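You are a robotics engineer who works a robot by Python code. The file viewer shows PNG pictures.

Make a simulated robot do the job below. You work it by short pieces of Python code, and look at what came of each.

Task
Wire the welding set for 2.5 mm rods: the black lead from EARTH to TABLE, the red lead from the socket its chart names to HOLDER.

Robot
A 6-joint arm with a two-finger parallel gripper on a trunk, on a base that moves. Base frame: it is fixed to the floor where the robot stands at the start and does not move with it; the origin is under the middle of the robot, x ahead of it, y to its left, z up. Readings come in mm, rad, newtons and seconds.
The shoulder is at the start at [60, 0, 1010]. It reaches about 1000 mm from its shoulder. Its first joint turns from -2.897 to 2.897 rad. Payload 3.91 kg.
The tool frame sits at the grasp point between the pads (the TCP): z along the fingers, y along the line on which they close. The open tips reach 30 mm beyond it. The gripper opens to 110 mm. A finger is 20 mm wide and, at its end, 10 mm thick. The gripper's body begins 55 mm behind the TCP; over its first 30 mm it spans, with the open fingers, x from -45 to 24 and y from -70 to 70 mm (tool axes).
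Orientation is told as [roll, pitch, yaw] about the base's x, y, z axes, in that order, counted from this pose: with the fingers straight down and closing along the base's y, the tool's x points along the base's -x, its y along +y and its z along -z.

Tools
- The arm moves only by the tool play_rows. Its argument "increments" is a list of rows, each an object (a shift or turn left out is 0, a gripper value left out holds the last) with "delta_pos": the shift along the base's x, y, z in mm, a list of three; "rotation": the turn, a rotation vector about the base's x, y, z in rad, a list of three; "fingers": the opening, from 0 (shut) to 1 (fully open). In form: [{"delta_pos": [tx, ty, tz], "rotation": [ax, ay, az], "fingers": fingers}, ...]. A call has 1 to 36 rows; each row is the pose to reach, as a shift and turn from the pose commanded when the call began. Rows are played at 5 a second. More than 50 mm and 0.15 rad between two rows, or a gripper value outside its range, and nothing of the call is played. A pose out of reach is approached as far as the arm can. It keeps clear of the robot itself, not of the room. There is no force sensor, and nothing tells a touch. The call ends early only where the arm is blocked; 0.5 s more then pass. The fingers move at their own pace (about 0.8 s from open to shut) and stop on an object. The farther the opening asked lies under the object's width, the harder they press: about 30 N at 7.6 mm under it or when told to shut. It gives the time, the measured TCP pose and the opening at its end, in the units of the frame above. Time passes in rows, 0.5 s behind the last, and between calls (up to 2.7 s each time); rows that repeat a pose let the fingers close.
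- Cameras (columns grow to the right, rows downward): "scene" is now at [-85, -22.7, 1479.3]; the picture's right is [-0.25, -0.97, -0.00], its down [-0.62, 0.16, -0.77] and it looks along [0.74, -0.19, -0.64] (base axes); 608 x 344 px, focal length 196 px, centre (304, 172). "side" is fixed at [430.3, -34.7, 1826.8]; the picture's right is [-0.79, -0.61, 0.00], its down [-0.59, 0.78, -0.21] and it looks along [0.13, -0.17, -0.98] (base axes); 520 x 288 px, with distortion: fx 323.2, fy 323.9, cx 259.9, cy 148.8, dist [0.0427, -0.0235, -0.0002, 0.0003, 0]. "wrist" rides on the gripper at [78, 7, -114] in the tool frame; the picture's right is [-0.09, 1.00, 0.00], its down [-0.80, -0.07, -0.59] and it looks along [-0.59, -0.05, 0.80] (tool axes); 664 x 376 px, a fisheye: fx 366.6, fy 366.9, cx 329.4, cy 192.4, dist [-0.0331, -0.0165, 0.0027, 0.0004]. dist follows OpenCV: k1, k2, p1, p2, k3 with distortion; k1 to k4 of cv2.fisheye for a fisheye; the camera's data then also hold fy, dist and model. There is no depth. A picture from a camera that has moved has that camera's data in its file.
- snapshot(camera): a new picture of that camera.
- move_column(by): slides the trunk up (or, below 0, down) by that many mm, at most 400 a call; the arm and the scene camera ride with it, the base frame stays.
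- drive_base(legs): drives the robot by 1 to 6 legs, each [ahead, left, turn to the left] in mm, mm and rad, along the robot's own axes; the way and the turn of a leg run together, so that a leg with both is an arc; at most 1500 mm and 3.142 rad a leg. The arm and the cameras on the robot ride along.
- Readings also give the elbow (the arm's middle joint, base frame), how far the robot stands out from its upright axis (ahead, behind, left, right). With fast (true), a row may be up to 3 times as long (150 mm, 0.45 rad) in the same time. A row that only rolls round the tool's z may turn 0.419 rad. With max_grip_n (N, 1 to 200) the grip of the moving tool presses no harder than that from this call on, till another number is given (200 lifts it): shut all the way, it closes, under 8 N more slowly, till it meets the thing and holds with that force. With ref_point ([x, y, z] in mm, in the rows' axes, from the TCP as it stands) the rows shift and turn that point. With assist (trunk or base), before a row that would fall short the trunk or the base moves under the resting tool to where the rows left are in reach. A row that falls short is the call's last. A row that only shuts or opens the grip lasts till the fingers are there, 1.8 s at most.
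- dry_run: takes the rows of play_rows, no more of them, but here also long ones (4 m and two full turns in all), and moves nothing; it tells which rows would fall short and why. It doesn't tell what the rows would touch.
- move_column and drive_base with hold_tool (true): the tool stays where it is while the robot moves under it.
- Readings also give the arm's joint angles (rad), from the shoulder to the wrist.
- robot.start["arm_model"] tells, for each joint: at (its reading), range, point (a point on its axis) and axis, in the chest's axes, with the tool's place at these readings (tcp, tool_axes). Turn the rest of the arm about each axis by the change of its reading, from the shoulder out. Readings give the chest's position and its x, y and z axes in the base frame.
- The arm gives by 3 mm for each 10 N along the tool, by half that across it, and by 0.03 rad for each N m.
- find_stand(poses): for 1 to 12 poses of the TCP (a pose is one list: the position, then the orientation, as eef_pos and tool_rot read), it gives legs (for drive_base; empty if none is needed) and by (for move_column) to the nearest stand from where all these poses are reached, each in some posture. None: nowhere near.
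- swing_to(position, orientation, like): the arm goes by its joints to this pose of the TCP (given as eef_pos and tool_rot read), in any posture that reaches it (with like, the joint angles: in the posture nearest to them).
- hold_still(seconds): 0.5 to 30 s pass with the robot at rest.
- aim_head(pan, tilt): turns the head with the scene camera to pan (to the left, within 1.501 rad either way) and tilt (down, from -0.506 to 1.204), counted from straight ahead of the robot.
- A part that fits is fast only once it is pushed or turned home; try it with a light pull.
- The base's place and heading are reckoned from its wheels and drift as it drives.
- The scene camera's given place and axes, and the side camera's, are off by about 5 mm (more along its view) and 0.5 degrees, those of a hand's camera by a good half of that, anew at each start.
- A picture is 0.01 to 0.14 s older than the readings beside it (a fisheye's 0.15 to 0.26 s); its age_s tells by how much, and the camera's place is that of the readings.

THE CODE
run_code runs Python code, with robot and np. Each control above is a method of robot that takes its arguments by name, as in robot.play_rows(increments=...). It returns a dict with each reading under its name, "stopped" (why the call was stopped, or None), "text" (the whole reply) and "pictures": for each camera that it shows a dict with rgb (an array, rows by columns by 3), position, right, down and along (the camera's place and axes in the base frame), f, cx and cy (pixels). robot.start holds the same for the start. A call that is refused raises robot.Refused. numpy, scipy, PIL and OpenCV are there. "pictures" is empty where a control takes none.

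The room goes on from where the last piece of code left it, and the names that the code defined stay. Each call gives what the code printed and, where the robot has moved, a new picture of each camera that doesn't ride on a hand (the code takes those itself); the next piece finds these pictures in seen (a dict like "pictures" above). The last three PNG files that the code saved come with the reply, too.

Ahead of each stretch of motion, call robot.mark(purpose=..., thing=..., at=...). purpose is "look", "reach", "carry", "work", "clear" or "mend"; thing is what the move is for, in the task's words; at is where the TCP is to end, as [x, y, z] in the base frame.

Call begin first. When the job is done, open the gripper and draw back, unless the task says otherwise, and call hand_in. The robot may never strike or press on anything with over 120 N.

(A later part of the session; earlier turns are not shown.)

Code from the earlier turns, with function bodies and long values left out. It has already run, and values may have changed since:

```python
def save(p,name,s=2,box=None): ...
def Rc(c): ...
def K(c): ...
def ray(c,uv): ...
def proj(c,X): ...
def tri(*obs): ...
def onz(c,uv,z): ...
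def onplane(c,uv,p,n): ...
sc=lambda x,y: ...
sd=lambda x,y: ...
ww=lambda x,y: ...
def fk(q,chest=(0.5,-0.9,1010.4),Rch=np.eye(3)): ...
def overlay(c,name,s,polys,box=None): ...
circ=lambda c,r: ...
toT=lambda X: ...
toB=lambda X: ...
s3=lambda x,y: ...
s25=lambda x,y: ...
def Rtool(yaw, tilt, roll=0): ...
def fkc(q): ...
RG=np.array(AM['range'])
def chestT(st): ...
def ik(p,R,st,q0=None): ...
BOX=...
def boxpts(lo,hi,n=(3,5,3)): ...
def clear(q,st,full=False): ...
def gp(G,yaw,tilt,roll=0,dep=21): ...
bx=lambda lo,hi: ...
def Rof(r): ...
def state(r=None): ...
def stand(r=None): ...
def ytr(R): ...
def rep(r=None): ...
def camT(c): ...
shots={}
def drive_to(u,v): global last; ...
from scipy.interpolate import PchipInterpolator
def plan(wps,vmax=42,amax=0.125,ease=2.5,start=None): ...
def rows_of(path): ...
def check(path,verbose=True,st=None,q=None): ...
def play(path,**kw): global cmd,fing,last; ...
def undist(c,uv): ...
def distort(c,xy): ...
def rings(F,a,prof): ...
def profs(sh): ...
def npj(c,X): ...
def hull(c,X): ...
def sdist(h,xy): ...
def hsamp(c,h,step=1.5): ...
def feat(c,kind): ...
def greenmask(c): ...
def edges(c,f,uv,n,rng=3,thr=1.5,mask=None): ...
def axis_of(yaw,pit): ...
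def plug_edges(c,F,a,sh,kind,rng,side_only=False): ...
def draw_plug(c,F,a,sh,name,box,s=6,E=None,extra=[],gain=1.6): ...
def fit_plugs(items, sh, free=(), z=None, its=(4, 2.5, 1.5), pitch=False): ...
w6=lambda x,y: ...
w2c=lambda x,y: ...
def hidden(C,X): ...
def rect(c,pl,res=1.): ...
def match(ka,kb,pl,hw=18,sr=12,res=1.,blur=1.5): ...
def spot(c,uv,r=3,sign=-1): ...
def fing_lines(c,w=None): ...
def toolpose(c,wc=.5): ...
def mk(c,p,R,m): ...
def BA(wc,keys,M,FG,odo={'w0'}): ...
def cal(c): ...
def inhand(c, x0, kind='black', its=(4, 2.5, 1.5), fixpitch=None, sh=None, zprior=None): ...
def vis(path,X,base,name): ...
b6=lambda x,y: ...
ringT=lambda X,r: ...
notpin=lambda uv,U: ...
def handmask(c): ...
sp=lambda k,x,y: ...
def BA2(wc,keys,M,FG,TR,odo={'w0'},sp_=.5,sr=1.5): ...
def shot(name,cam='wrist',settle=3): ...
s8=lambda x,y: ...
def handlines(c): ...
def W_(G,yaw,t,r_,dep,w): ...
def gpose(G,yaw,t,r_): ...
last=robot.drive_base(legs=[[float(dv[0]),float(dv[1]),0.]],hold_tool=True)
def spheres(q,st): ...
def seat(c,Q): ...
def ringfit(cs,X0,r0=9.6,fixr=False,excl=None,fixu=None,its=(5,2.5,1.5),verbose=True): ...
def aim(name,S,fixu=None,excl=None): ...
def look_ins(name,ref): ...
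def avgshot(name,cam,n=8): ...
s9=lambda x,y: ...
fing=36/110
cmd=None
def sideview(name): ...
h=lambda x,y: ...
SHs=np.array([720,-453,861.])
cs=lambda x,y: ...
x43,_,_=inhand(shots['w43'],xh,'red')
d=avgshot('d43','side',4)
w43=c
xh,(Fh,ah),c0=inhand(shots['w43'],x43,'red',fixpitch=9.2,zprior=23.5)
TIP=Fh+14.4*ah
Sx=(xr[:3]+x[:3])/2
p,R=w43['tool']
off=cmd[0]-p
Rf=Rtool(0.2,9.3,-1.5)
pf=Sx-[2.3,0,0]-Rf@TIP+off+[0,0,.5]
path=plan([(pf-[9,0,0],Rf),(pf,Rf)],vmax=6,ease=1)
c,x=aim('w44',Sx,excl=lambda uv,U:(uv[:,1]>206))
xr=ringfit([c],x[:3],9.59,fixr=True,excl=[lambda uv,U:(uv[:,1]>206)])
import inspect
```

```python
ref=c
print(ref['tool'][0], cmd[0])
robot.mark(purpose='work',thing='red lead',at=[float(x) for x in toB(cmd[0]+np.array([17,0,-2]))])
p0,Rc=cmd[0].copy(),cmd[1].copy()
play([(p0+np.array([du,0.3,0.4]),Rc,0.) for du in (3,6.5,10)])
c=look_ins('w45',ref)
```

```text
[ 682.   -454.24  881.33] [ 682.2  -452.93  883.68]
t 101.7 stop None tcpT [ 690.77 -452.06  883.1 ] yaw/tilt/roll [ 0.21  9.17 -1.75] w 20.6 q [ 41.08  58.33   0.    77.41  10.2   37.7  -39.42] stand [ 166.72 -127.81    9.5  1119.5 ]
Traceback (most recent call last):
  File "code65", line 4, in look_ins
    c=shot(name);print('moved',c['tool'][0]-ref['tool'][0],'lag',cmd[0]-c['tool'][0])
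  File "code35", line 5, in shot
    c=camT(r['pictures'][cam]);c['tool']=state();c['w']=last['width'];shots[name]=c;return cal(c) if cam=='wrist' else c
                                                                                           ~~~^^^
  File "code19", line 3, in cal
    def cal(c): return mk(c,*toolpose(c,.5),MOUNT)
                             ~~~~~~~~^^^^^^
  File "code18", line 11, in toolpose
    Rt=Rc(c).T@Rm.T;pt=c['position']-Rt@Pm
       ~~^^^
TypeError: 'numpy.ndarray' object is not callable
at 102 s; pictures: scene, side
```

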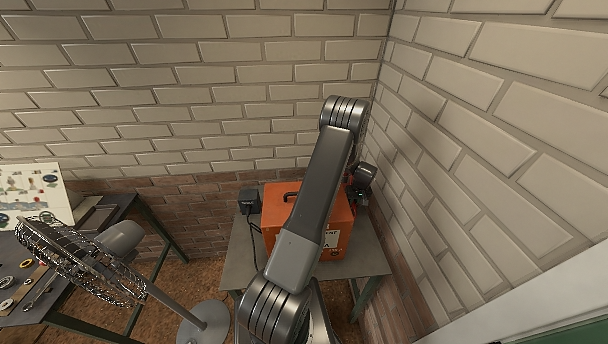

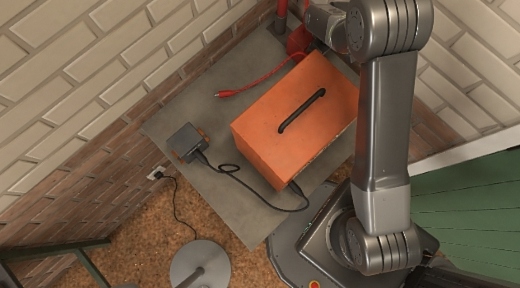

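```python
Rcmd=Rc.copy()
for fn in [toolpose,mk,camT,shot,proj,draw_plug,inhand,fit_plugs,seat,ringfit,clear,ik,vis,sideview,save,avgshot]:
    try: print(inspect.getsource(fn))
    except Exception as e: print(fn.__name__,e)
import linecache
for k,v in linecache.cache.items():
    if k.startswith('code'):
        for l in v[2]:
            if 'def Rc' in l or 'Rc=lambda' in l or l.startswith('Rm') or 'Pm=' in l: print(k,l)
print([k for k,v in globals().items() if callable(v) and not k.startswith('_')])
```

```text
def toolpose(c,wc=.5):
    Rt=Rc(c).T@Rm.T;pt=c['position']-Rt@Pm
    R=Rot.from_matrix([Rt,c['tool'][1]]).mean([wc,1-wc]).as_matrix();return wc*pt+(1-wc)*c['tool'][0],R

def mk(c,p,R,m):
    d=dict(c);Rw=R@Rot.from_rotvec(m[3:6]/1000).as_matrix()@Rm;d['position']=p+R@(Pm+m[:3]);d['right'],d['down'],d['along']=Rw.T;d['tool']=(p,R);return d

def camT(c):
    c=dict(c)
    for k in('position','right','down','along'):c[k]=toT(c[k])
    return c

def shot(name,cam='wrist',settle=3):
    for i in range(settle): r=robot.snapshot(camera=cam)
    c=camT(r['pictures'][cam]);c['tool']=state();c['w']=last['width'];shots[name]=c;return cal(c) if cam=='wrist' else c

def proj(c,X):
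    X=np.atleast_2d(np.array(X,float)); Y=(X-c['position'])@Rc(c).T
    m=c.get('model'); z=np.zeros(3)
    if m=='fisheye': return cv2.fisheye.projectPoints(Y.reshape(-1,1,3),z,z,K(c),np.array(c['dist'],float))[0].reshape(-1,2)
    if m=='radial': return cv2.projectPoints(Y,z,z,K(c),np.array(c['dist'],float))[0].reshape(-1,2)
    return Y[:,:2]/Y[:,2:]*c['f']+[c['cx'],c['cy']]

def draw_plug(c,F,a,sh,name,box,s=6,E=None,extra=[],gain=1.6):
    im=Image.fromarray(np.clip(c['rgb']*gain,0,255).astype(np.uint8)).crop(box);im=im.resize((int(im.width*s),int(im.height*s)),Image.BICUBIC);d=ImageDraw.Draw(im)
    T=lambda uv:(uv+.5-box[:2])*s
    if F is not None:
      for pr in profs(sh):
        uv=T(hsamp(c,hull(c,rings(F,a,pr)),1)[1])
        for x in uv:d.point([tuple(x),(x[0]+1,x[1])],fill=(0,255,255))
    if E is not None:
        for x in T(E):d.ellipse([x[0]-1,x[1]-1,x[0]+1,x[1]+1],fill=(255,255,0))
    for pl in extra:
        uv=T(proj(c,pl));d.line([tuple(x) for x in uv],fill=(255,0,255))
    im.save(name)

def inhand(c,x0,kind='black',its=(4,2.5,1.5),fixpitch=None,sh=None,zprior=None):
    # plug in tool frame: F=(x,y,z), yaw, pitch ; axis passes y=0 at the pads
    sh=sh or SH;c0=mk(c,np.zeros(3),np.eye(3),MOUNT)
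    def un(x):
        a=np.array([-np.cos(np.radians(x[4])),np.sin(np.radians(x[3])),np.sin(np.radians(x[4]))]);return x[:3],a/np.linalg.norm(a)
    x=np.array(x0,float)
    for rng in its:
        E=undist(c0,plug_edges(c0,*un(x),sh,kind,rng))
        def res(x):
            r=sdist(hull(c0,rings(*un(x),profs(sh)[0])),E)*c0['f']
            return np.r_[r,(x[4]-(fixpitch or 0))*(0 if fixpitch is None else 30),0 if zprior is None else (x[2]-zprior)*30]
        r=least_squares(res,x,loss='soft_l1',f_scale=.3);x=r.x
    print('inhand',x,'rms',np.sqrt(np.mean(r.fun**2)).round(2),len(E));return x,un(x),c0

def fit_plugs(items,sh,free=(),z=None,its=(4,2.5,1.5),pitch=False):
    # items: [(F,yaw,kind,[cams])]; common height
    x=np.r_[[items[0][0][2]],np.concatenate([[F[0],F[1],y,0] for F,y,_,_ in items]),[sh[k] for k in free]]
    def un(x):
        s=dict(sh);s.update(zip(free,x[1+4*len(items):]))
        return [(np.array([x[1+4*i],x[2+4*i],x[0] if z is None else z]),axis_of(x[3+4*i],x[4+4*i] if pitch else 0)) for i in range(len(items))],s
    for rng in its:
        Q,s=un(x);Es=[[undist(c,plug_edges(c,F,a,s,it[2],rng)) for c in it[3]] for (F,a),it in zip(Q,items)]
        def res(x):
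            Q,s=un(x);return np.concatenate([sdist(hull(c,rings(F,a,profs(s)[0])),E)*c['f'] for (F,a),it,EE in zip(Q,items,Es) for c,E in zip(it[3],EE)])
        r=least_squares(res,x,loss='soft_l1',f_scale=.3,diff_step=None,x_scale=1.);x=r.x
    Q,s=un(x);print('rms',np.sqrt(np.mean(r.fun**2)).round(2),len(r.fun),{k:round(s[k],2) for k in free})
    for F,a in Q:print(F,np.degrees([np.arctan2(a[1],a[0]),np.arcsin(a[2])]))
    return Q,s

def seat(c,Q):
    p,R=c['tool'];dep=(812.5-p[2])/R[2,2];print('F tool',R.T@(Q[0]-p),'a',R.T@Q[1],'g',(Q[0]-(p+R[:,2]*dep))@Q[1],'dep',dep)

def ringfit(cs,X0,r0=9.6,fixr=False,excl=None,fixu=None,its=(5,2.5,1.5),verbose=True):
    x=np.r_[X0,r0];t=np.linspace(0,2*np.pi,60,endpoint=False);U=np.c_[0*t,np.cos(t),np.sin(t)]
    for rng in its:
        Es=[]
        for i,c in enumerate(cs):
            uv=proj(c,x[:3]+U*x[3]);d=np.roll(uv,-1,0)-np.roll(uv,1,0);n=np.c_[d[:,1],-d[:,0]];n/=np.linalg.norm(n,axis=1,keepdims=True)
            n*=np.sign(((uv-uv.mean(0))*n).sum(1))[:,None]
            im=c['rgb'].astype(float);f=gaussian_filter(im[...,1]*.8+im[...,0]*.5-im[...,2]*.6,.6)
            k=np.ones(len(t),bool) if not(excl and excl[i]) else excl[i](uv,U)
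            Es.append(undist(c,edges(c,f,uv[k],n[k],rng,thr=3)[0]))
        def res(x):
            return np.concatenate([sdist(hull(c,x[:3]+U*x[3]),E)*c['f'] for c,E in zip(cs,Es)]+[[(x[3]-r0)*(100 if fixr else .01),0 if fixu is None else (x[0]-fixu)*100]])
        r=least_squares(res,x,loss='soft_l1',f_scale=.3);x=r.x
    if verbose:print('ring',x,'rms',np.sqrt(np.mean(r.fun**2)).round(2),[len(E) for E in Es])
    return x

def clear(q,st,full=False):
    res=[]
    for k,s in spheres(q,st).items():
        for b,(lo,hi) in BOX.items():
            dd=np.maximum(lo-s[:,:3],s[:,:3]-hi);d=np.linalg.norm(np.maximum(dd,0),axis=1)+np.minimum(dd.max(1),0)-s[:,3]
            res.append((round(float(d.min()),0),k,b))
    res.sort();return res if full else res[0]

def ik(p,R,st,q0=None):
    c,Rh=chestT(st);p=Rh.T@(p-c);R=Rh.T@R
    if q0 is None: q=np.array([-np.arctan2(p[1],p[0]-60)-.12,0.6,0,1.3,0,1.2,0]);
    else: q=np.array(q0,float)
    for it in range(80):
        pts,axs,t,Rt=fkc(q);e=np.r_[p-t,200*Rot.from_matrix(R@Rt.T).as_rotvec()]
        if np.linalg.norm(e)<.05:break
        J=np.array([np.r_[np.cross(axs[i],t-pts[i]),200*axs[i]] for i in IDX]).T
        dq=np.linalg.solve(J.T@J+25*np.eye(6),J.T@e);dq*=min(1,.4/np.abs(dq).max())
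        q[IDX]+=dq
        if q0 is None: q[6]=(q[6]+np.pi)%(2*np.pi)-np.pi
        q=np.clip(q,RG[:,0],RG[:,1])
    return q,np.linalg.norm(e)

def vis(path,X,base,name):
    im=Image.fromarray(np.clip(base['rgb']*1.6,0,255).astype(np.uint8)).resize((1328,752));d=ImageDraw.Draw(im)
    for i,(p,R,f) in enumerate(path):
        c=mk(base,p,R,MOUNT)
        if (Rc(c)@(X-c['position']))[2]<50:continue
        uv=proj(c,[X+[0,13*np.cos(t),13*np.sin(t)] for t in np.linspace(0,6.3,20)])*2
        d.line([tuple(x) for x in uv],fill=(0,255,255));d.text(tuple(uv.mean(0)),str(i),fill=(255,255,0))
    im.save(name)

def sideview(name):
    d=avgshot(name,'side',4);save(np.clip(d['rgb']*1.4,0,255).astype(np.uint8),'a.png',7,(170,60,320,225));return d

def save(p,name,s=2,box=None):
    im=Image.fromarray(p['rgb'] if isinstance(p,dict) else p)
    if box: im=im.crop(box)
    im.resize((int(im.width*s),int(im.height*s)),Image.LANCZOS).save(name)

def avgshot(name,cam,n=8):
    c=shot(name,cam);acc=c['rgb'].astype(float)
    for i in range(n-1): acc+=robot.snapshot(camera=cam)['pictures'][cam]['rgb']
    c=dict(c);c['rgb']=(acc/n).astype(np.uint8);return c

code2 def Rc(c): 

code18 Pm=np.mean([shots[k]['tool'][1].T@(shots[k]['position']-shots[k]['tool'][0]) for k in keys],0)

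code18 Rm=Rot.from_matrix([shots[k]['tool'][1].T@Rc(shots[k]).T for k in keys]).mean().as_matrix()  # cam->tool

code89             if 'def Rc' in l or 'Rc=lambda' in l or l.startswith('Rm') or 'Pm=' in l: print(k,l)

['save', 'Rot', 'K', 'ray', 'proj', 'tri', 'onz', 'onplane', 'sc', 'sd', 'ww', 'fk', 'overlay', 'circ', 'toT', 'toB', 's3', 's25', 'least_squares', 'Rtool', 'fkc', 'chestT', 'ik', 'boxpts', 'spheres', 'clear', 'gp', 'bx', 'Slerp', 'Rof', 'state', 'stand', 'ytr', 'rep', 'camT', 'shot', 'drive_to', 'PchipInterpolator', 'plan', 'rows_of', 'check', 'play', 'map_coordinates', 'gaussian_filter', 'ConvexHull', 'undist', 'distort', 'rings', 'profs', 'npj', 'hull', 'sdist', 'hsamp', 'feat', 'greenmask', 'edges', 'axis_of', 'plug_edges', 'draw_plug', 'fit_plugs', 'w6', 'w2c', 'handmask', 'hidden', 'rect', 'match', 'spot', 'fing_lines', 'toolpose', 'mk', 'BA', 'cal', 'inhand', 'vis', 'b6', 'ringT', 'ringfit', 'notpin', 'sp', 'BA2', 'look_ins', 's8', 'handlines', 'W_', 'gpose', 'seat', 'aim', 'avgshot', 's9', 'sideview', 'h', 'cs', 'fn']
at 102 s; pictures: none, as the robot has not moved
```

```python
def Rc(c): 
    R=np.array([c['right'],c['down'],c['along']],float)
    u,s,vt=np.linalg.svd(R); return u@vt
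c=look_ins('w45',ref)
save(c,'a.png',2)
```

```text
moved [9.12 1.37 1.77] lag [1.09 0.24 0.98]
at 102 s; pictures: b.png, a.png
```

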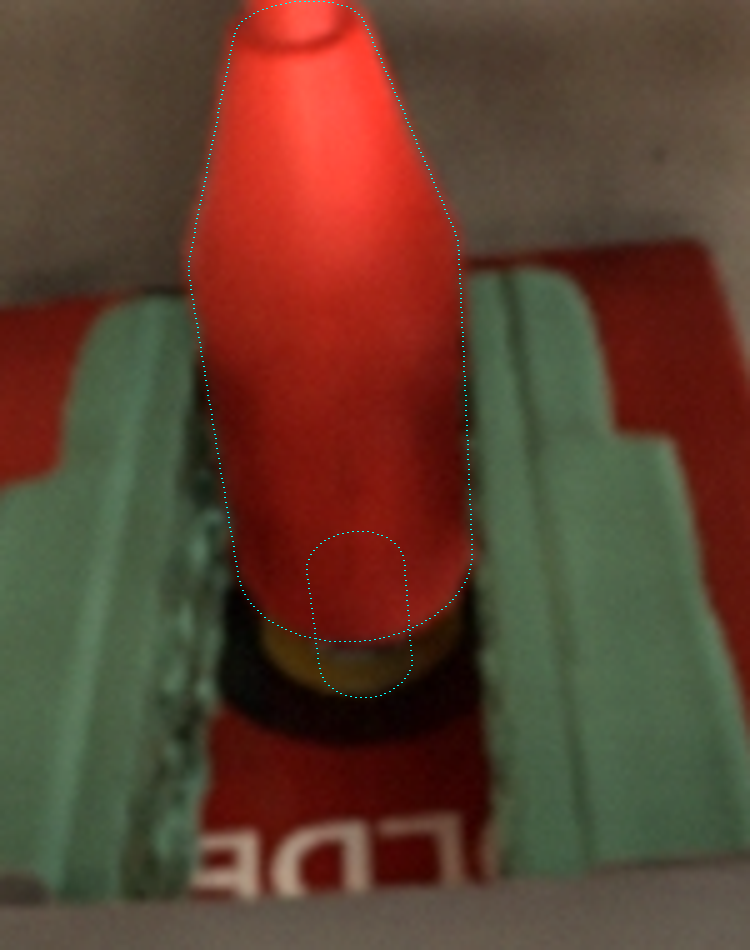

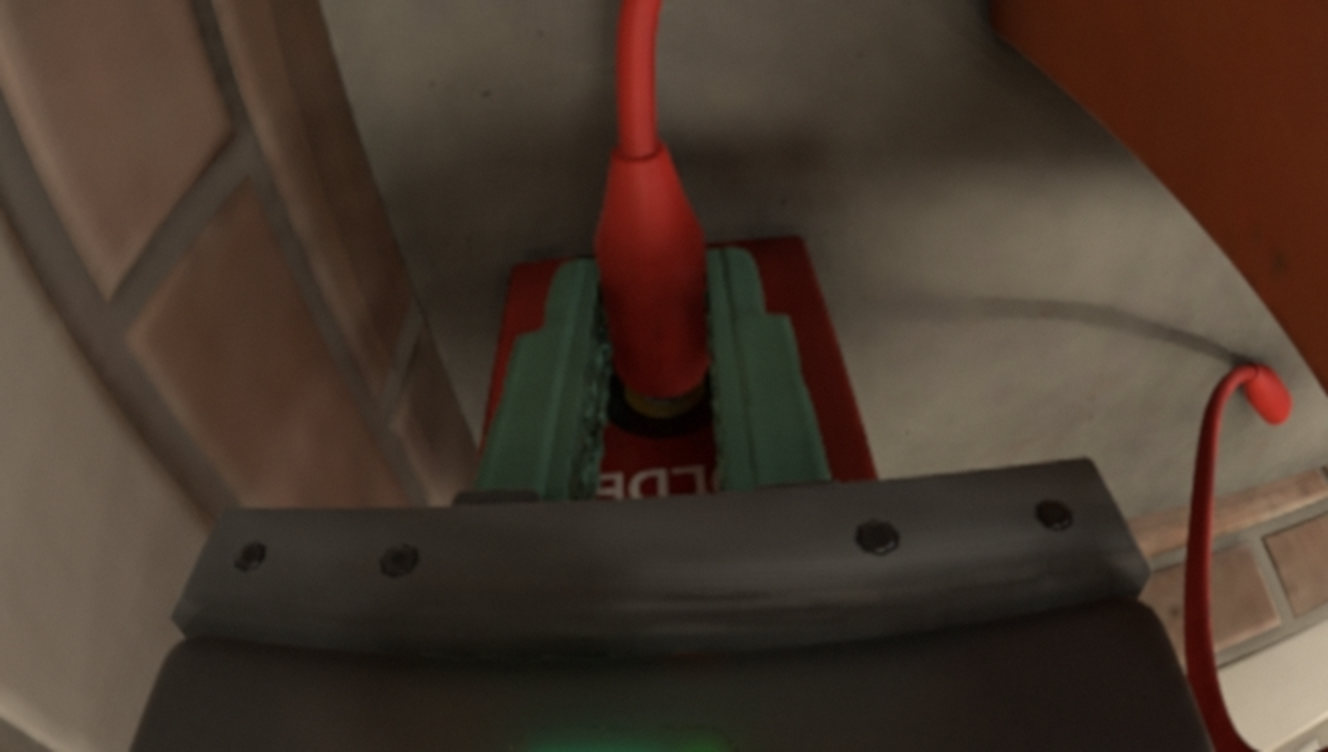

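```python
p1=cmd[0].copy();Rk=cmd[1].copy()
play([(p1+np.array([du,0,-0.2]),Rk,0.) for du in (4,8,11.5,13.5)])
c=look_ins('w46',ref)
```

```text
t 102.7 stop None tcpT [ 697.07 -453.33  883.7 ] yaw/tilt/roll [ 0.39  8.71 -1.93] w 20.5 q [ 40.68  59.07   0.    75.69   9.68  39.19 -38.62] stand [ 165.41 -125.5     9.49 1118.7 ]
moved [15.72  0.65  1.7 ] lag [7.98 0.96 0.85]
at 103 s; pictures: scene, side, b.png
```

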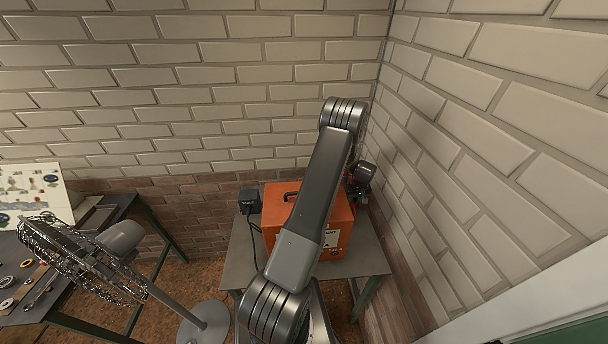

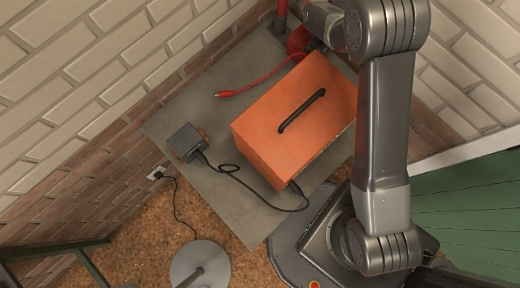

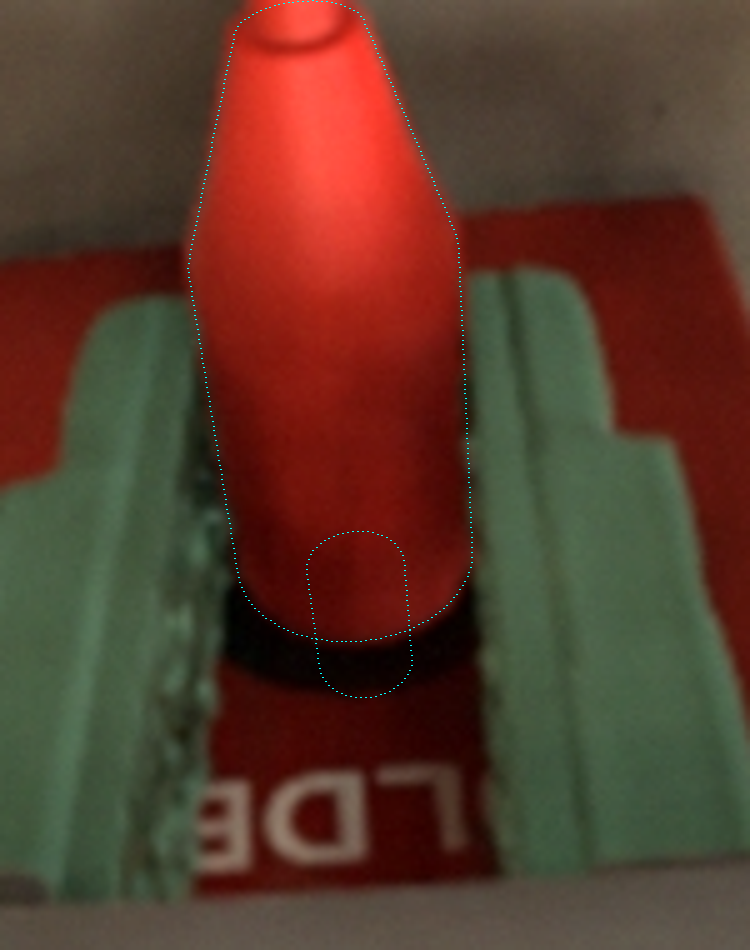

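```python
p,R=c['tool'];print('face',p+R@Fh)
home=c
p1=cmd[0].copy()
play([(p1+np.array([du,0,-0.2]),Rk,0.) for du in (-5,-10.2)])
c=look_ins('w47',ref);p,R=c['tool'];print('face',p+R@Fh)
```

```text
face [ 717.52 -452.7   862.29]
t 103.4 stop None tcpT [ 696.84 -453.17  883.4 ] yaw/tilt/roll [ 0.32  9.29 -1.7 ] w 20.5 q [ 41.02  58.61   0.    76.6   10.31  37.99 -39.3 ] stand [ 168.26 -127.35    9.56 1118.7 ]
moved [15.08  0.89  1.33] lag [-1.58  0.72  1.02]
face [ 717.09 -452.57  862.14]
at 103 s; pictures: scene, side, b.png
```

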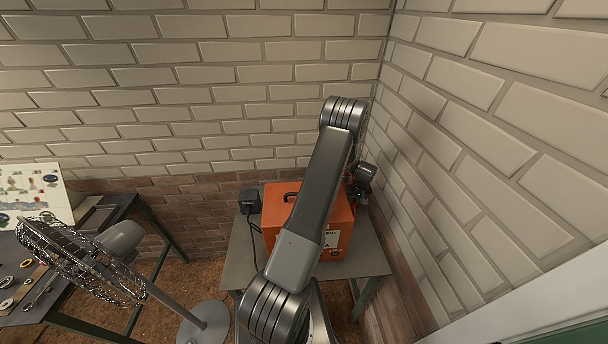

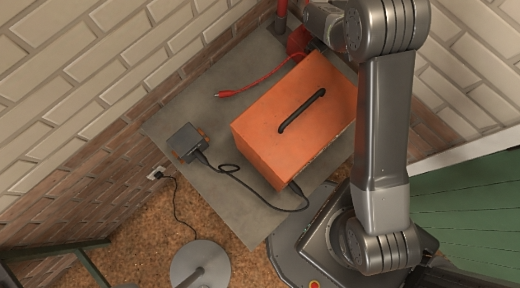

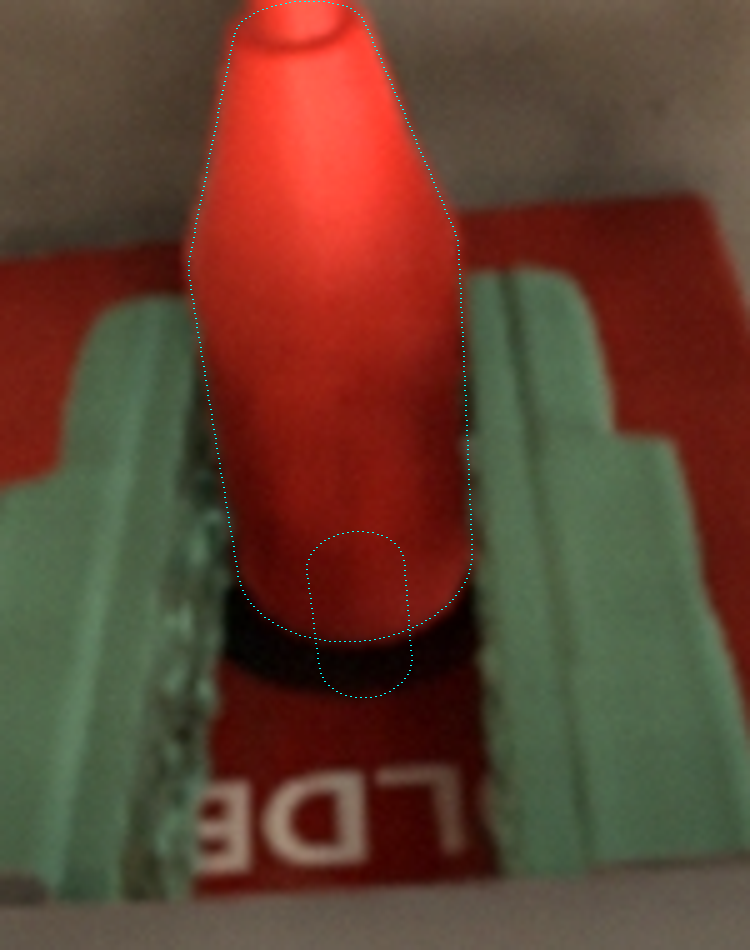

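```python
d=avgshot('s20','side',6);save(np.clip(d['rgb']*1.4,0,255).astype(np.uint8),'a.png',7,(190,0,370,130))
save(np.clip(c['rgb']*1.6,0,255).astype(np.uint8),'b.png',2)
e=avgshot('sc20','scene',6);save(np.clip(e['rgb']*1.4,0,255).astype(np.uint8),'c.png',7,(220,140,400,280))
print(BOX)
```

```text
{'welder': ([452, -352, 802], [654, -55, 1072]), 'handle': ([537, -285, 1076], [557, -130, 1118]), 'Tbox': ([714, 4, 803], [790, 93, 913]), 'Hbox': ([720, -497, 802], [789, -409, 911]), 'Hcable': ([758, -470, 914], [850, -435, 1160]), 'post': ([815, -460, 802], [865, -410, 1100]), 'rwall': ([-500, -700, 0], [1000, -548, 2500]), 'bwall': ([935, -700, 0], [1100, 900, 2500]), 'table': ([380, -530, 770], [915, 127, 802]), 'fan': ([230, 240, 850], [600, 700, 1260])}
at 103 s; pictures: a.png, b.png, c.png
```

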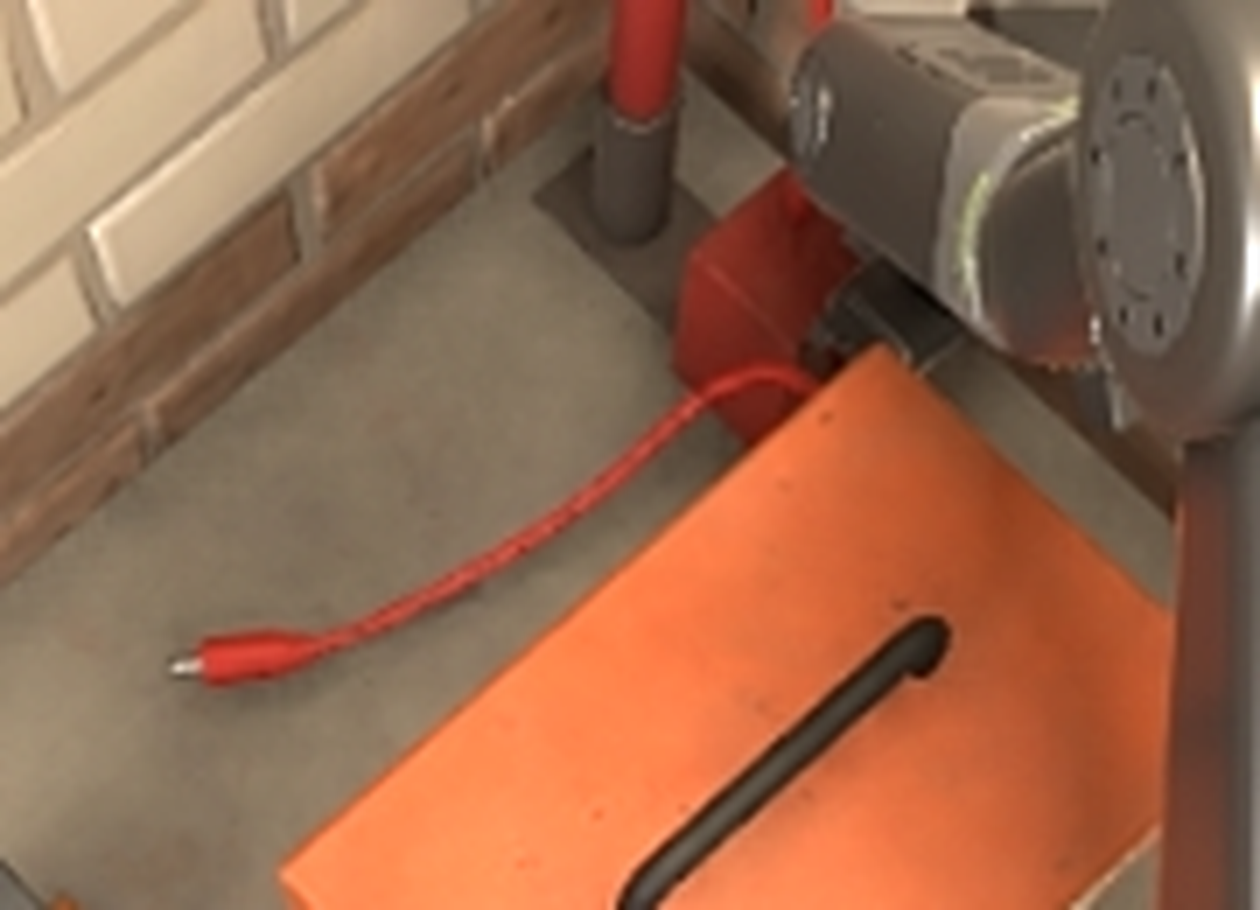

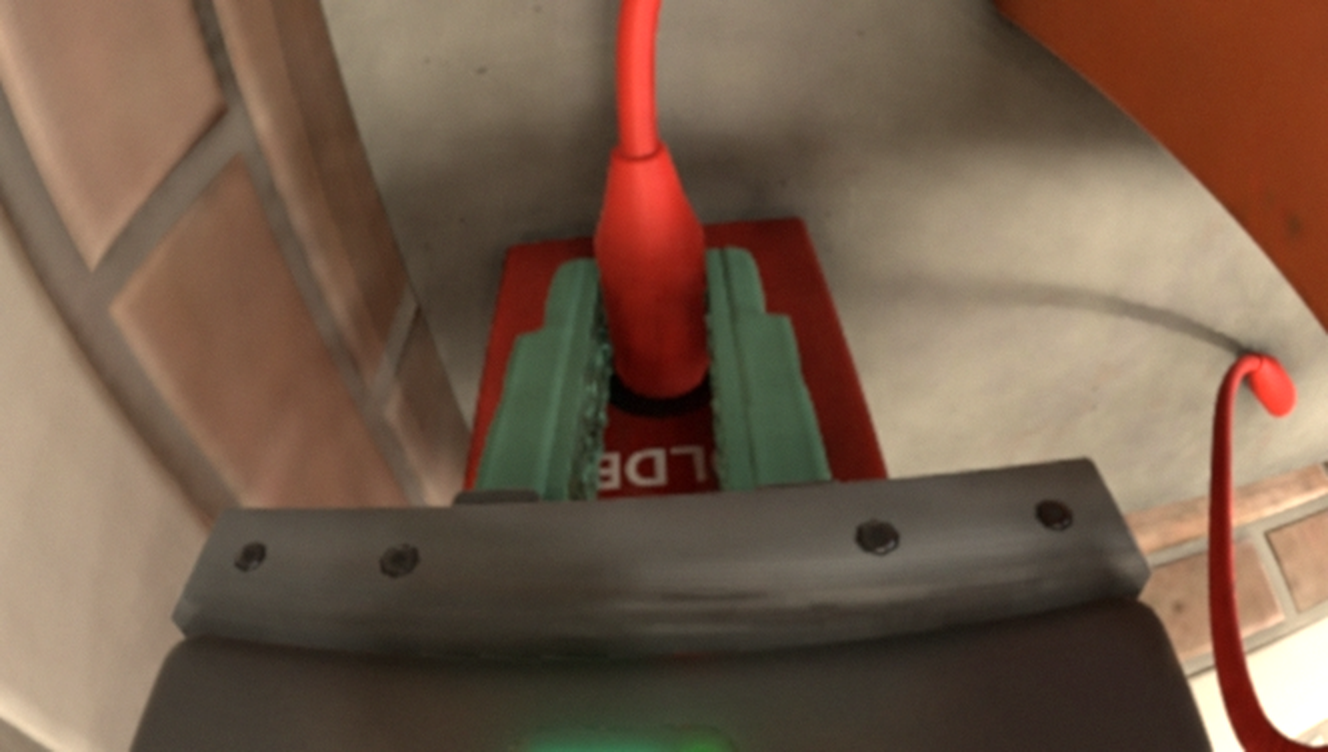

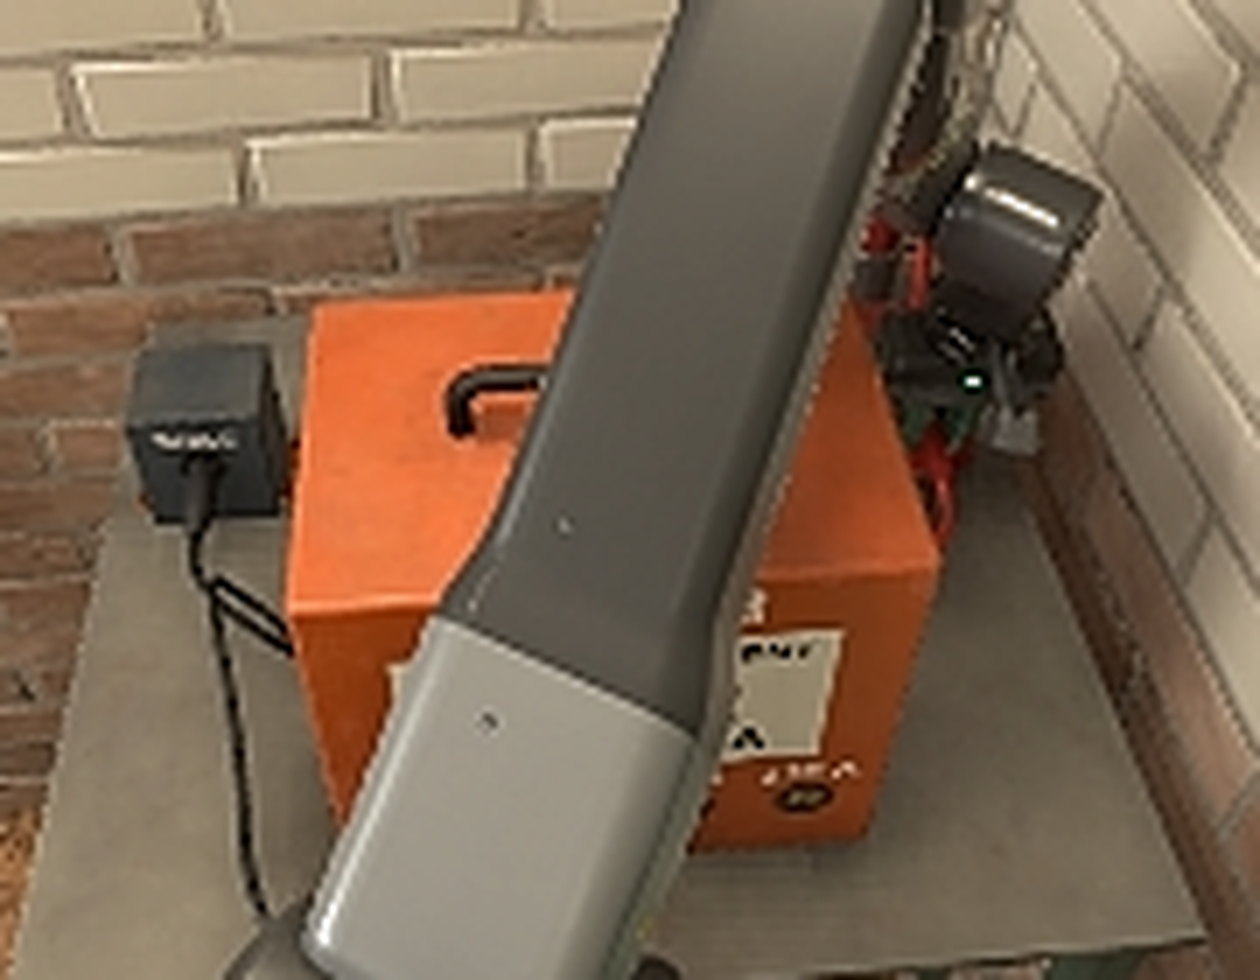

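```python
S=lambda x,y:np.array([(x)/7+190-.5,(y)/7-.5])
o=np.array([5,3,0.])
F=onz(d,S(205,663),812.5)+o;Tl=onz(d,S(322,643),812.5)+o;print(F,Tl,np.linalg.norm(F-Tl),np.degrees(np.arctan2(*(F-Tl)[[1,0]])))
print('pin tip',onz(d,S(170,668),812.5)+o)
print('wrist',onz(c,ww(1278,400),812.5),onz(c,ww(1256,362),812.5))
d2=dict(d);d2['position']=d['position']+o
wl=np.array([(1256,362),(1238,372),(1225,400),(1220,460),(1219,530),(1220,600),(1228,670),(1245,720),(1275,748)],float)
t=np.linspace(0,len(wl)-1,200);wl=np.c_[np.interp(t,np.arange(len(wl)),wl[:,0]),np.interp(t,np.arange(len(wl)),wl[:,1])]
for s_ in [(322,643),(400,610),(480,570),(560,520),(630,465),(700,405),(740,380),(780,373),(812,385)]:
    r=[tri((d2,S(*s_)),(c,ww(*w))) for w in wl];k=np.argmin([x[1].sum() for x in r]);print(s_,r[k],wl[k])
```

```text
[ 823.21 -134.64  812.5 ] [ 792.87 -182.07  812.5 ] 56.30092678209532 57.390482699472805
pin tip [ 832.62 -120.82  812.5 ]
wrist [ 825.72 -134.15  812.5 ] [ 793.5  -177.33  812.5 ]
(322, 643) (array([ 792.14, -181.62,  814.36]), array([0.08, 0.08])) [1253.83  363.21]
(400, 610) (array([ 772.98, -215.29,  832.83]), array([0.02, 0.02])) [1245.87  367.63]
(480, 570) (array([ 755.36, -250.18,  853.17]), array([0.01, 0.01])) [1234.28  380.02]
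(560, 520) (array([ 739.79, -285.02,  879.18]), array([0.02, 0.02])) [1223.74  415.08]
(630, 465) (array([ 727.92, -314.74,  909.09]), array([0.09, 0.09])) [1219.66  483.57]
(700, 405) (array([ 716.61, -342.02,  943.52]), array([0.09, 0.09])) [1220.2   601.76]
(740, 380) (array([ 707.73, -354.4 ,  960.77]), array([0.03, 0.03])) [1228.51  671.51]
(780, 373) (array([ 695.88, -364.47,  969.79]), array([0.02, 0.02])) [1240.13  705.68]
(812, 385) (array([ 685.05, -373.57,  963.15]), array([0.06, 0.06])) [1226.63  658.04]
at 103 s; pictures: none, as the robot has not moved
```

```python
st=stand();q0=np.array(last['joint angles'])
FB=np.array([825,-134,812.5]);yb=55;aB=axis_of(yb,0);GB=FB-19.5*aB
print(GB,st)
for tl in (15,20,24):
    p,R=gp(GB,yb,tl,0,22.3);q,e=ik(p,R,st,q0);print(tl,np.round(np.degrees(q)),round(e,1),clear(q,st,True)[:4])
G90=np.array([453.3-19.5,-244,861])
for s_ in [(10,-115),(0,-115),(10,-150),(0,-60),(30,-115)]:
  for zc in (1119.5,1020,950):
    for rl in (-26,0,26):
        s2=(s_[0],s_[1],9.5,zc);p,R=gp(G90,0,20,rl,22.3)
        q,e=ik(p,R,s2,np.radians([30,20,0,120,0,30,-20]));print(s_,zc,rl,np.round(np.degrees(q)),round(e,1),clear(q,s2,True)[:2])
print(np.degrees(RG))
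```

```text
[ 813.82 -149.97  812.5 ] (np.float64(168.26015976418356), np.float64(-127.34916032754758), np.float64(9.561459155749828), np.float64(1118.6999999999998))
15 [ 12.  65.   0.  73.  22.  36. -74.] 0.0 [(52.0, 'fore2', 'welder'), (60.0, 'cam', 'welder'), (71.0, 'body', 'bwall'), (75.0, 'fore1', 'handle')]
20 [ 14.  65.   0.  73.  30.  36. -83.] 0.0 [(51.0, 'fore2', 'welder'), (54.0, 'cam', 'welder'), (69.0, 'wrist', 'welder'), (72.0, 'body', 'welder')]
24 [ 16.  65.   0.  73.  37.  36. -91.] 0.0 [(49.0, 'fore2', 'welder'), (50.0, 'cam', 'welder'), (60.0, 'wrist', 'welder'), (67.0, 'body', 'welder')]
(10, -115) 1119.5 -26 [ 43.  52.   0. 102.  59.  38. -81.] 0.0 [(-4.0, 'fore2', 'welder'), (5.0, 'body', 'welder')]
(10, -115) 1119.5 0 [ 30.  47.   0. 111.  64.   8. -83.] 0.0 [(3.0, 'fore2', 'welder'), (5.0, 'body', 'welder')]
(10, -115) 1119.5 26 [ 14.  51.   0. 114.  70. -24. -82.] 0.0 [(-5.0, 'fore2', 'welder'), (5.0, 'body', 'welder')]
(10, -115) 1020 -26 [ 42.  37.   0. 104.  48.  46. -64.] 0.0 [(2.0, 'fore2', 'welder'), (5.0, 'body', 'welder')]
(10, -115) 1020 0 [ 24.  31.   0. 116.  20.  15. -34.] 0.0 [(5.0, 'body', 'welder'), (23.0, 'wrist', 'welder')]
(10, -115) 1020 26 [  27.   35.    0.  132. -129.   22.  105.] 0.0 [(5.0, 'body', 'welder'), (23.0, 'wrist', 'welder')]
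(10, -115) 950 -26 [ 41.  27.   0. 103.  42.  53. -53.] 0.0 [(5.0, 'body', 'welder'), (9.0, 'fore2', 'welder')]
(10, -115) 950 0 [ 24.  20.   0. 115.  11.  26. -23.] 0.0 [(5.0, 'body', 'welder'), (23.0, 'wrist', 'welder')]
(10, -115) 950 26 [ 18.  22.   0. 131. -86.  21.  68.] 0.0 [(5.0, 'body', 'welder'), (23.0, 'wrist', 'welder')]
(0, -115) 1119.5 -26 [ 42.  52.   0. 101.  59.  38. -79.] 0.0 [(-4.0, 'fore2', 'welder'), (5.0, 'body', 'welder')]
(0, -115) 1119.5 0 [ 29.  47.   0. 110.  59.   8. -76.] 0.0 [(4.0, 'fore2', 'welder'), (5.0, 'body', 'welder')]
(0, -115) 1119.5 26 [ 15.  51.   0. 112.  73. -23. -87.] 0.0 [(-5.0, 'fore2', 'welder'), (5.0, 'body', 'welder')]
(0, -115) 1020 -26 [ 41.  37.   0. 103.  48.  46. -63.] 0.0 [(3.0, 'fore2', 'welder'), (5.0, 'body', 'welder')]
(0, -115) 1020 0 [ 24.  31.   0. 115.  19.  15. -32.] 0.0 [(5.0, 'body', 'welder'), (23.0, 'wrist', 'welder')]
(0, -115) 1020 26 [  26.   35.    0.  131. -126.   22.  103.] 0.0 [(5.0, 'body', 'welder'), (23.0, 'wrist', 'welder')]
(0, -115) 950 -26 [ 40.  28.   0. 102.  42.  53. -52.] 0.0 [(5.0, 'body', 'welder'), (10.0, 'fore2', 'welder')]
(0, -115) 950 0 [ 23.  21.   0. 113.  11.  27. -22.] 0.0 [(5.0, 'body', 'welder'), (23.0, 'wrist', 'welder')]
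(0, -115) 950 26 [ 17.  23.   0. 130. -83.  22.  66.] 0.0 [(5.0, 'body', 'welder'), (23.0, 'wrist', 'welder')]
(10, -150) 1119.5 -26 [ 39.  51.   0. 105.  65.  36. -83.] 0.0 [(-5.0, 'fore2', 'welder'), (5.0, 'body', 'welder')]
(10, -150) 1119.5 0 [ 17.  50.   0. 124. -12. -14.   4.] 0.0 [(5.0, 'body', 'welder'), (23.0, 'wrist', 'welder')]
(10, -150) 1119.5 26 [  9.  51.   0. 114.  76. -25. -83.] 0.0 [(-5.0, 'fore2', 'welder'), (5.0, 'body', 'welder')]
(10, -150) 1020 -26 [ 37.  35.   0. 107.  51.  42. -63.] 0.0 [(3.0, 'fore2', 'welder'), (5.0, 'body', 'welder')]
(10, -150) 1020 0 [ 18.  30.   0. 119.  14.  11. -22.] 0.0 [(5.0, 'body', 'welder'), (23.0, 'wrist', 'welder')]
(10, -150) 1020 26 [  18.   34.    0.  133. -120.   24.  105.] 0.0 [(5.0, 'body', 'welder'), (23.0, 'wrist', 'welder')]
(10, -150) 950 -26 [ 36.  25.   0. 106.  43.  50. -51.] 0.0 [(5.0, 'body', 'welder'), (11.0, 'fore2', 'welder')]
(10, -150) 950 0 [ 17.  19.   0. 117.   6.  24. -13.] 0.0 [(5.0, 'body', 'welder'), (23.0, 'wrist', 'welder')]
(10, -150) 950 26 [  9.  22.   0. 132. -80.  25.  69.] 0.0 [(5.0, 'body', 'welder'), (23.0, 'wrist', 'welder')]
(0, -60) 1119.5 -26 [ 48.  54.   0.  96.  52.  43. -77.] 0.0 [(-3.0, 'fore2', 'welder'), (5.0, 'body', 'welder')]
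(0, -60) 1119.5 0 [ 36.  48.   0. 106.  50.  11. -75.] 0.0 [(4.0, 'fore2', 'welder'), (5.0, 'body', 'welder')]
(0, -60) 1119.5 26 [ 23.  51.   0. 111.  66. -20. -87.] 0.0 [(-5.0, 'fore2', 'welder'), (5.0, 'body', 'welder')]
(0, -60) 1020 -26 [ 47.  40.   0.  98.  44.  51. -64.] 0.0 [(3.0, 'fore2', 'welder'), (5.0, 'body', 'welder')]
(0, -60) 1020 0 [ 33.  33.   0. 110.  23.  20. -44.] 0.0 [(5.0, 'body', 'welder'), (16.0, 'fore2', 'welder')]
(0, -60) 1020 26 [  37.   36.    0.  127. -137.   18.  103.] 0.0 [(5.0, 'body', 'welder'), (23.0, 'wrist', 'welder')]
(0, -60) 950 -26 [ 47.  31.   0.  96.  39.  58. -55.] 0.0 [(5.0, 'body', 'welder'), (8.0, 'fore2', 'welder')]
(0, -60) 950 0 [ 33.  23.   0. 108.  15.  31. -35.] 0.0 [(5.0, 'body', 'welder'), (23.0, 'fore2', 'welder')]
(0, -60) 950 26 [ 28.  24.   0. 128. -91.  16.  63.] 0.0 [(5.0, 'body', 'welder'), (23.0, 'wrist', 'welder')]
(30, -115) 1119.5 -26 [ 45.  52.   0. 105.  60.  38. -85.] 0.0 [(-5.0, 'fore2', 'welder'), (5.0, 'body', 'welder')]
(30, -115) 1119.5 0 [ 34.  47.   0. 113.  74.   8. -97.] 0.0 [(3.0, 'fore2', 'welder'), (5.0, 'body', 'welder')]
(30, -115) 1119.5 26 [ 13.  51.   0. 117.  64. -26. -74.] 0.0 [(-3.0, 'fore2', 'welder'), (5.0, 'body', 'welder')]
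(30, -115) 1020 -26 [ 44.  36.   0. 107.  48.  45. -67.] 0.0 [(1.0, 'fore2', 'welder'), (5.0, 'body', 'welder')]
(30, -115) 1020 0 [ 26.  29.   0. 118.  23.  14. -38.] 0.0 [(5.0, 'body', 'welder'), (21.0, 'fore2', 'welder')]
(30, -115) 1020 26 [  29.   34.    0.  134. -135.   23.  109.] 0.0 [(5.0, 'body', 'welder'), (23.0, 'wrist', 'welder')]
(30, -115) 950 -26 [ 43.  26.   0. 105.  42.  53. -55.] 0.0 [(5.0, 'body', 'welder'), (8.0, 'fore2', 'welder')]
(30, -115) 950 0 [ 25.  18.   0. 117.  12.  26. -25.] 0.0 [(5.0, 'body', 'welder'), (23.0, 'wrist', 'welder')]
(30, -115) 950 26 [ 19.  20.   0. 134. -90.  20.  71.] 0.0 [(5.0, 'body', 'welder'), (23.0, 'wrist', 'welder')]
[[-164.  164.]
 [ -84.  118.]
 [   0.    0.]
 [   2.  152.]
 [-164.  164.]
 [-115.  115.]
 [-172.  172.]]
at 103 s; pictures: none, as the robot has not moved
```

```python
from scipy.optimize import minimize
NS=30;LC=545.
OB=[BOX['welder'],BOX['Hbox'],BOX['rwall'],BOX['bwall'],([380,-530,700],[915,127,801.7]),BOX['handle']]
def boxsd(X,lo,hi):
    lo=np.array(lo,float);hi=np.array(hi,float);dd=np.maximum(lo-X,X-hi);sg=np.where(X-hi>lo-X,1.,-1.)
    o=np.maximum(dd,0);n=np.linalg.norm(o,axis=1);ins=n==0
    g=o*sg/np.maximum(n,1e-9)[:,None];k=dd.argmax(1);gi=np.zeros_like(X);gi[np.arange(len(X)),k]=sg[np.arange(len(X)),k]
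    return np.where(ins,dd.max(1),n),np.where(ins[:,None],gi,g)
def rod(X,A,tA,B,tB,Lg):
    l=LC/NS;w=1/Lg**3;ks=2e-3;kc=2e-3
    def f(x):
        P=np.r_[[A],x.reshape(-1,3),[B]];e=np.diff(P,axis=0);n=np.linalg.norm(e,axis=1);t=e/n[:,None]
        T=np.r_[[tA],t,[tB]];kk=np.r_[2,np.ones(NS-1),2]/l
        E=(kk*(1-(T[1:]*T[:-1]).sum(1))).sum()+.5*ks*((n-l)**2).sum()+w*l*(P[:,2]-800).sum()
        gt=-kk[:-1,None]*T[:-2]-kk[1:,None]*T[2:];ge=(gt-(gt*t).sum(1)[:,None]*t)/n[:,None]+ks*(n-l)[:,None]*t
        G=np.zeros_like(P);G[1:]+=ge;G[:-1]-=ge;G[:,2]+=w*l
        for lo,hi in OB:
            s,g=boxsd(P,lo,hi);pen=np.maximum(5-s,0);E+=.5*kc*(pen**2).sum();G-=kc*pen[:,None]*g
        return E*1e4,G[1:-1].ravel()*1e4
    r=minimize(f,X[1:-1].ravel(),jac=True,method='L-BFGS-B',options=dict(maxiter=4000,maxfun=8000,ftol=1e-13,gtol=1e-6))
    return np.r_[[A],r.x.reshape(-1,3),[B]]
def resamp(P,n):
    P=np.array(P,float);s=np.r_[0,np.cumsum(np.linalg.norm(np.diff(P,axis=0),axis=1))];print('len',s[-1]);return PchipInterpolator(s,P)(np.linspace(0,s[-1],n+1))
obs=np.array([[685,-374,963],[696,-364,968],[716.6,-342,943.5],[728,-315,909],[740,-285,879],[755,-250,853],[773,-215,833],[793,-180,814]])
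TA=np.array([662.5,-453,861.]);tA=np.array([-1,0,0.])
X0=resamp(np.r_[[TA,[610,-450,865],[575,-430,900],[590,-400,950],[640,-380,968]],obs],NS)
for Lg in (130,170,220,300,600):
    X=rod(X0,TA,tA,obs[-1],aB,Lg);print(Lg);print(np.round(X[::3]).T)
```

```text
len 547.4887890389332
130
[[ 662.  609.  568.  569.  610.  659.  698.  725.  745.  766.  793.]
 [-453. -451. -432. -399. -370. -351. -334. -310. -273. -227. -180.]
 [ 861.  867.  896.  937.  956.  944.  911.  871.  837.  818.  814.]]
170
[[ 662.  610.  574.  577.  614.  659.  695.  720.  741.  765.  793.]
 [-453. -451. -437. -408. -376. -348. -322. -296. -264. -225. -180.]
 [ 861.  872.  908.  952.  973.  964.  932.  892.  853.  825.  814.]]
220
[[ 662.  610.  575.  579.  615.  659.  694.  719.  740.  764.  793.]
 [-453. -452. -438. -410. -377. -347. -319. -292. -262. -224. -180.]
 [ 861.  873.  912.  956.  978.  968.  937.  897.  857.  826.  814.]]
300
[[ 662.  610.  576.  580.  616.  659.  693.  718.  740.  764.  793.]
 [-453. -452. -439. -411. -378. -347. -318. -291. -260. -224. -180.]
 [ 861.  874.  913.  958.  979.  969.  939.  899.  859.  827.  814.]]
600
[[ 662.  610.  577.  581.  616.  659.  693.  718.  740.  764.  793.]
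 [-453. -452. -439. -412. -378. -347. -317. -290. -260. -223. -180.]
 [ 861.  874.  914.  959.  980.  970.  940.  900.  860.  828.  814.]]
at 103 s; pictures: none, as the robot has not moved
```

```python
def endload(P,tB,Lg):
    # force and moment at B from the moment balance over the last nodes (units of EI, mm)
    l=LC/NS;e=np.diff(P,axis=0);n=np.linalg.norm(e,axis=1);t=e/n[:,None]
    T=np.r_[t,[tB]];kk=np.r_[np.ones(NS-1),2]/l
    M=np.cross(T[1:],T[:-1])*kk[:,None]   # moment the rod puts on the part beyond, nodes 1..N
    return M[-1]+(M[-1]-M[-3])*35/(2*l), M[-1]
def simpath(wps,X,Lg=220,sub=4,verbose=True):
    out=[];wps=np.array(wps,float)
    for a_,b_ in zip(wps[:-1],wps[1:]):
        for s in np.linspace(0,1,sub+1)[1:]:
            w=a_+(b_-a_)*s;ax=axis_of(w[3],w[4]);B=w[:3]-35.5*ax
            X=X+np.linspace(0,1,NS+1)[:,None]**2*(B-X[-1]);X=rod(X,TA,tA,B,ax,Lg)
            M,M0=endload(X,ax,Lg);yv=np.array([-np.sin(np.radians(w[3])),np.cos(np.radians(w[3])),0])
            out.append(X)
        if verbose:print(w,'pitch M*1000',round(M@yv*1000,1),'yaw',round(M[2]*1000,1),'welder d',round(boxsd(X,*BOX['welder'])[0].min()),'wall',round(boxsd(X,*BOX['rwall'])[0].min()),'umin',round(X[:,0].min()),'zmin',round(X[:,2].min()),'zmax',round(X[:,2].max()))
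    return out
Xc=rod(X0,TA,tA,obs[-1],aB,220);print(endload(Xc,aB,220))
print('A');A_=simpath([[*GB,55,0],[805,-165,900,55,0],[770,-260,1050,45,0],[700,-400,1130,20,0],[600,-440,1130,0,0],[443,-428,1130,0,0],[380,-380,1000,0,0],[390,-260,880,0,0],[405,-244,861,0,0],[434,-244,861,0,0]],Xc)
print('B');B_=simpath([[*GB,55,0],[805,-165,900,55,0],[780,-230,1050,55,0],[720,-320,1120,55,0],[600,-360,1120,55,0],[443,-350,1120,55,0],[380,-320,1030,40,0],[380,-280,930,20,0],[405,-244,861,0,0],[434,-244,861,0,0]],Xc)
```

```text
(array([-0.01,  0.01,  0.  ]), array([-0.01,  0.01,  0.  ]))
A
[ 805. -165.  900.   55.    0.] pitch M*1000 8.7 yaw 1.1 welder d 5 wall 93 umin 549 zmin 861 zmax 996
[ 770. -260. 1050.   45.    0.] pitch M*1000 3.6 yaw -1.7 welder d 5 wall 93 umin 504 zmin 861 zmax 1058
[ 700. -400. 1130.   20.    0.] pitch M*1000 -2.0 yaw -1.8 welder d 85 wall 84 umin 466 zmin 861 zmax 1130
[ 600. -440. 1130.    0.    0.] pitch M*1000 -5.7 yaw 0.1 welder d 90 wall 95 umin 415 zmin 860 zmax 1130
[ 443. -428. 1130.    0.    0.] pitch M*1000 -16.6 yaw 1.2 welder d 96 wall 95 umin 332 zmin 861 zmax 1130
[ 380. -380. 1000.    0.    0.] pitch M*1000 -15.8 yaw 5.5 welder d 100 wall 94 umin 280 zmin 833 zmax 1000
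[ 390. -260.  880.    0.    0.] pitch M*1000 -6.7 yaw 14.5 welder d 96 wall 94 umin 289 zmin 828 zmax 880
[ 405. -244.  861.    0.    0.] pitch M*1000 -5.0 yaw 13.9 welder d 82 wall 94 umin 299 zmin 825 zmax 861
[ 434. -244.  861.    0.    0.] pitch M*1000 -4.8 yaw 10.8 welder d 54 wall 91 umin 317 zmin 822 zmax 861
B
[ 805. -165.  900.   55.    0.] pitch M*1000 8.7 yaw 1.1 welder d 5 wall 93 umin 549 zmin 861 zmax 996
[ 780. -230. 1050.   55.    0.] pitch M*1000 3.3 yaw -3.5 welder d 5 wall 94 umin 520 zmin 861 zmax 1059
[ 720. -320. 1120.   55.    0.] pitch M*1000 -0.2 yaw -5.1 welder d 58 wall 68 umin 498 zmin 861 zmax 1120
[ 600. -360. 1120.   55.    0.] pitch M*1000 -2.9 yaw -4.1 welder d 61 wall 38 umin 446 zmin 860 zmax 1120
[ 443. -350. 1120.   55.    0.] pitch M*1000 -9.1 yaw 0.5 welder d 62 wall 42 umin 372 zmin 861 zmax 1120
[ 380. -320. 1030.   40.    0.] pitch M*1000 -9.4 yaw 5.3 welder d 99 wall 61 umin 306 zmin 854 zmax 1030
[ 380. -280.  930.   20.    0.] pitch M*1000 -7.6 yaw 9.5 welder d 101 wall 78 umin 289 zmin 837 zmax 930
[ 405. -244.  861.    0.    0.] pitch M*1000 -5.0 yaw 13.9 welder d 82 wall 94 umin 299 zmin 825 zmax 861
[ 434. -244.  861.    0.    0.] pitch M*1000 -4.8 yaw 10.8 welder d 54 wall 91 umin 317 zmin 822 zmax 861
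at 103 s; pictures: none, as the robot has not moved
```

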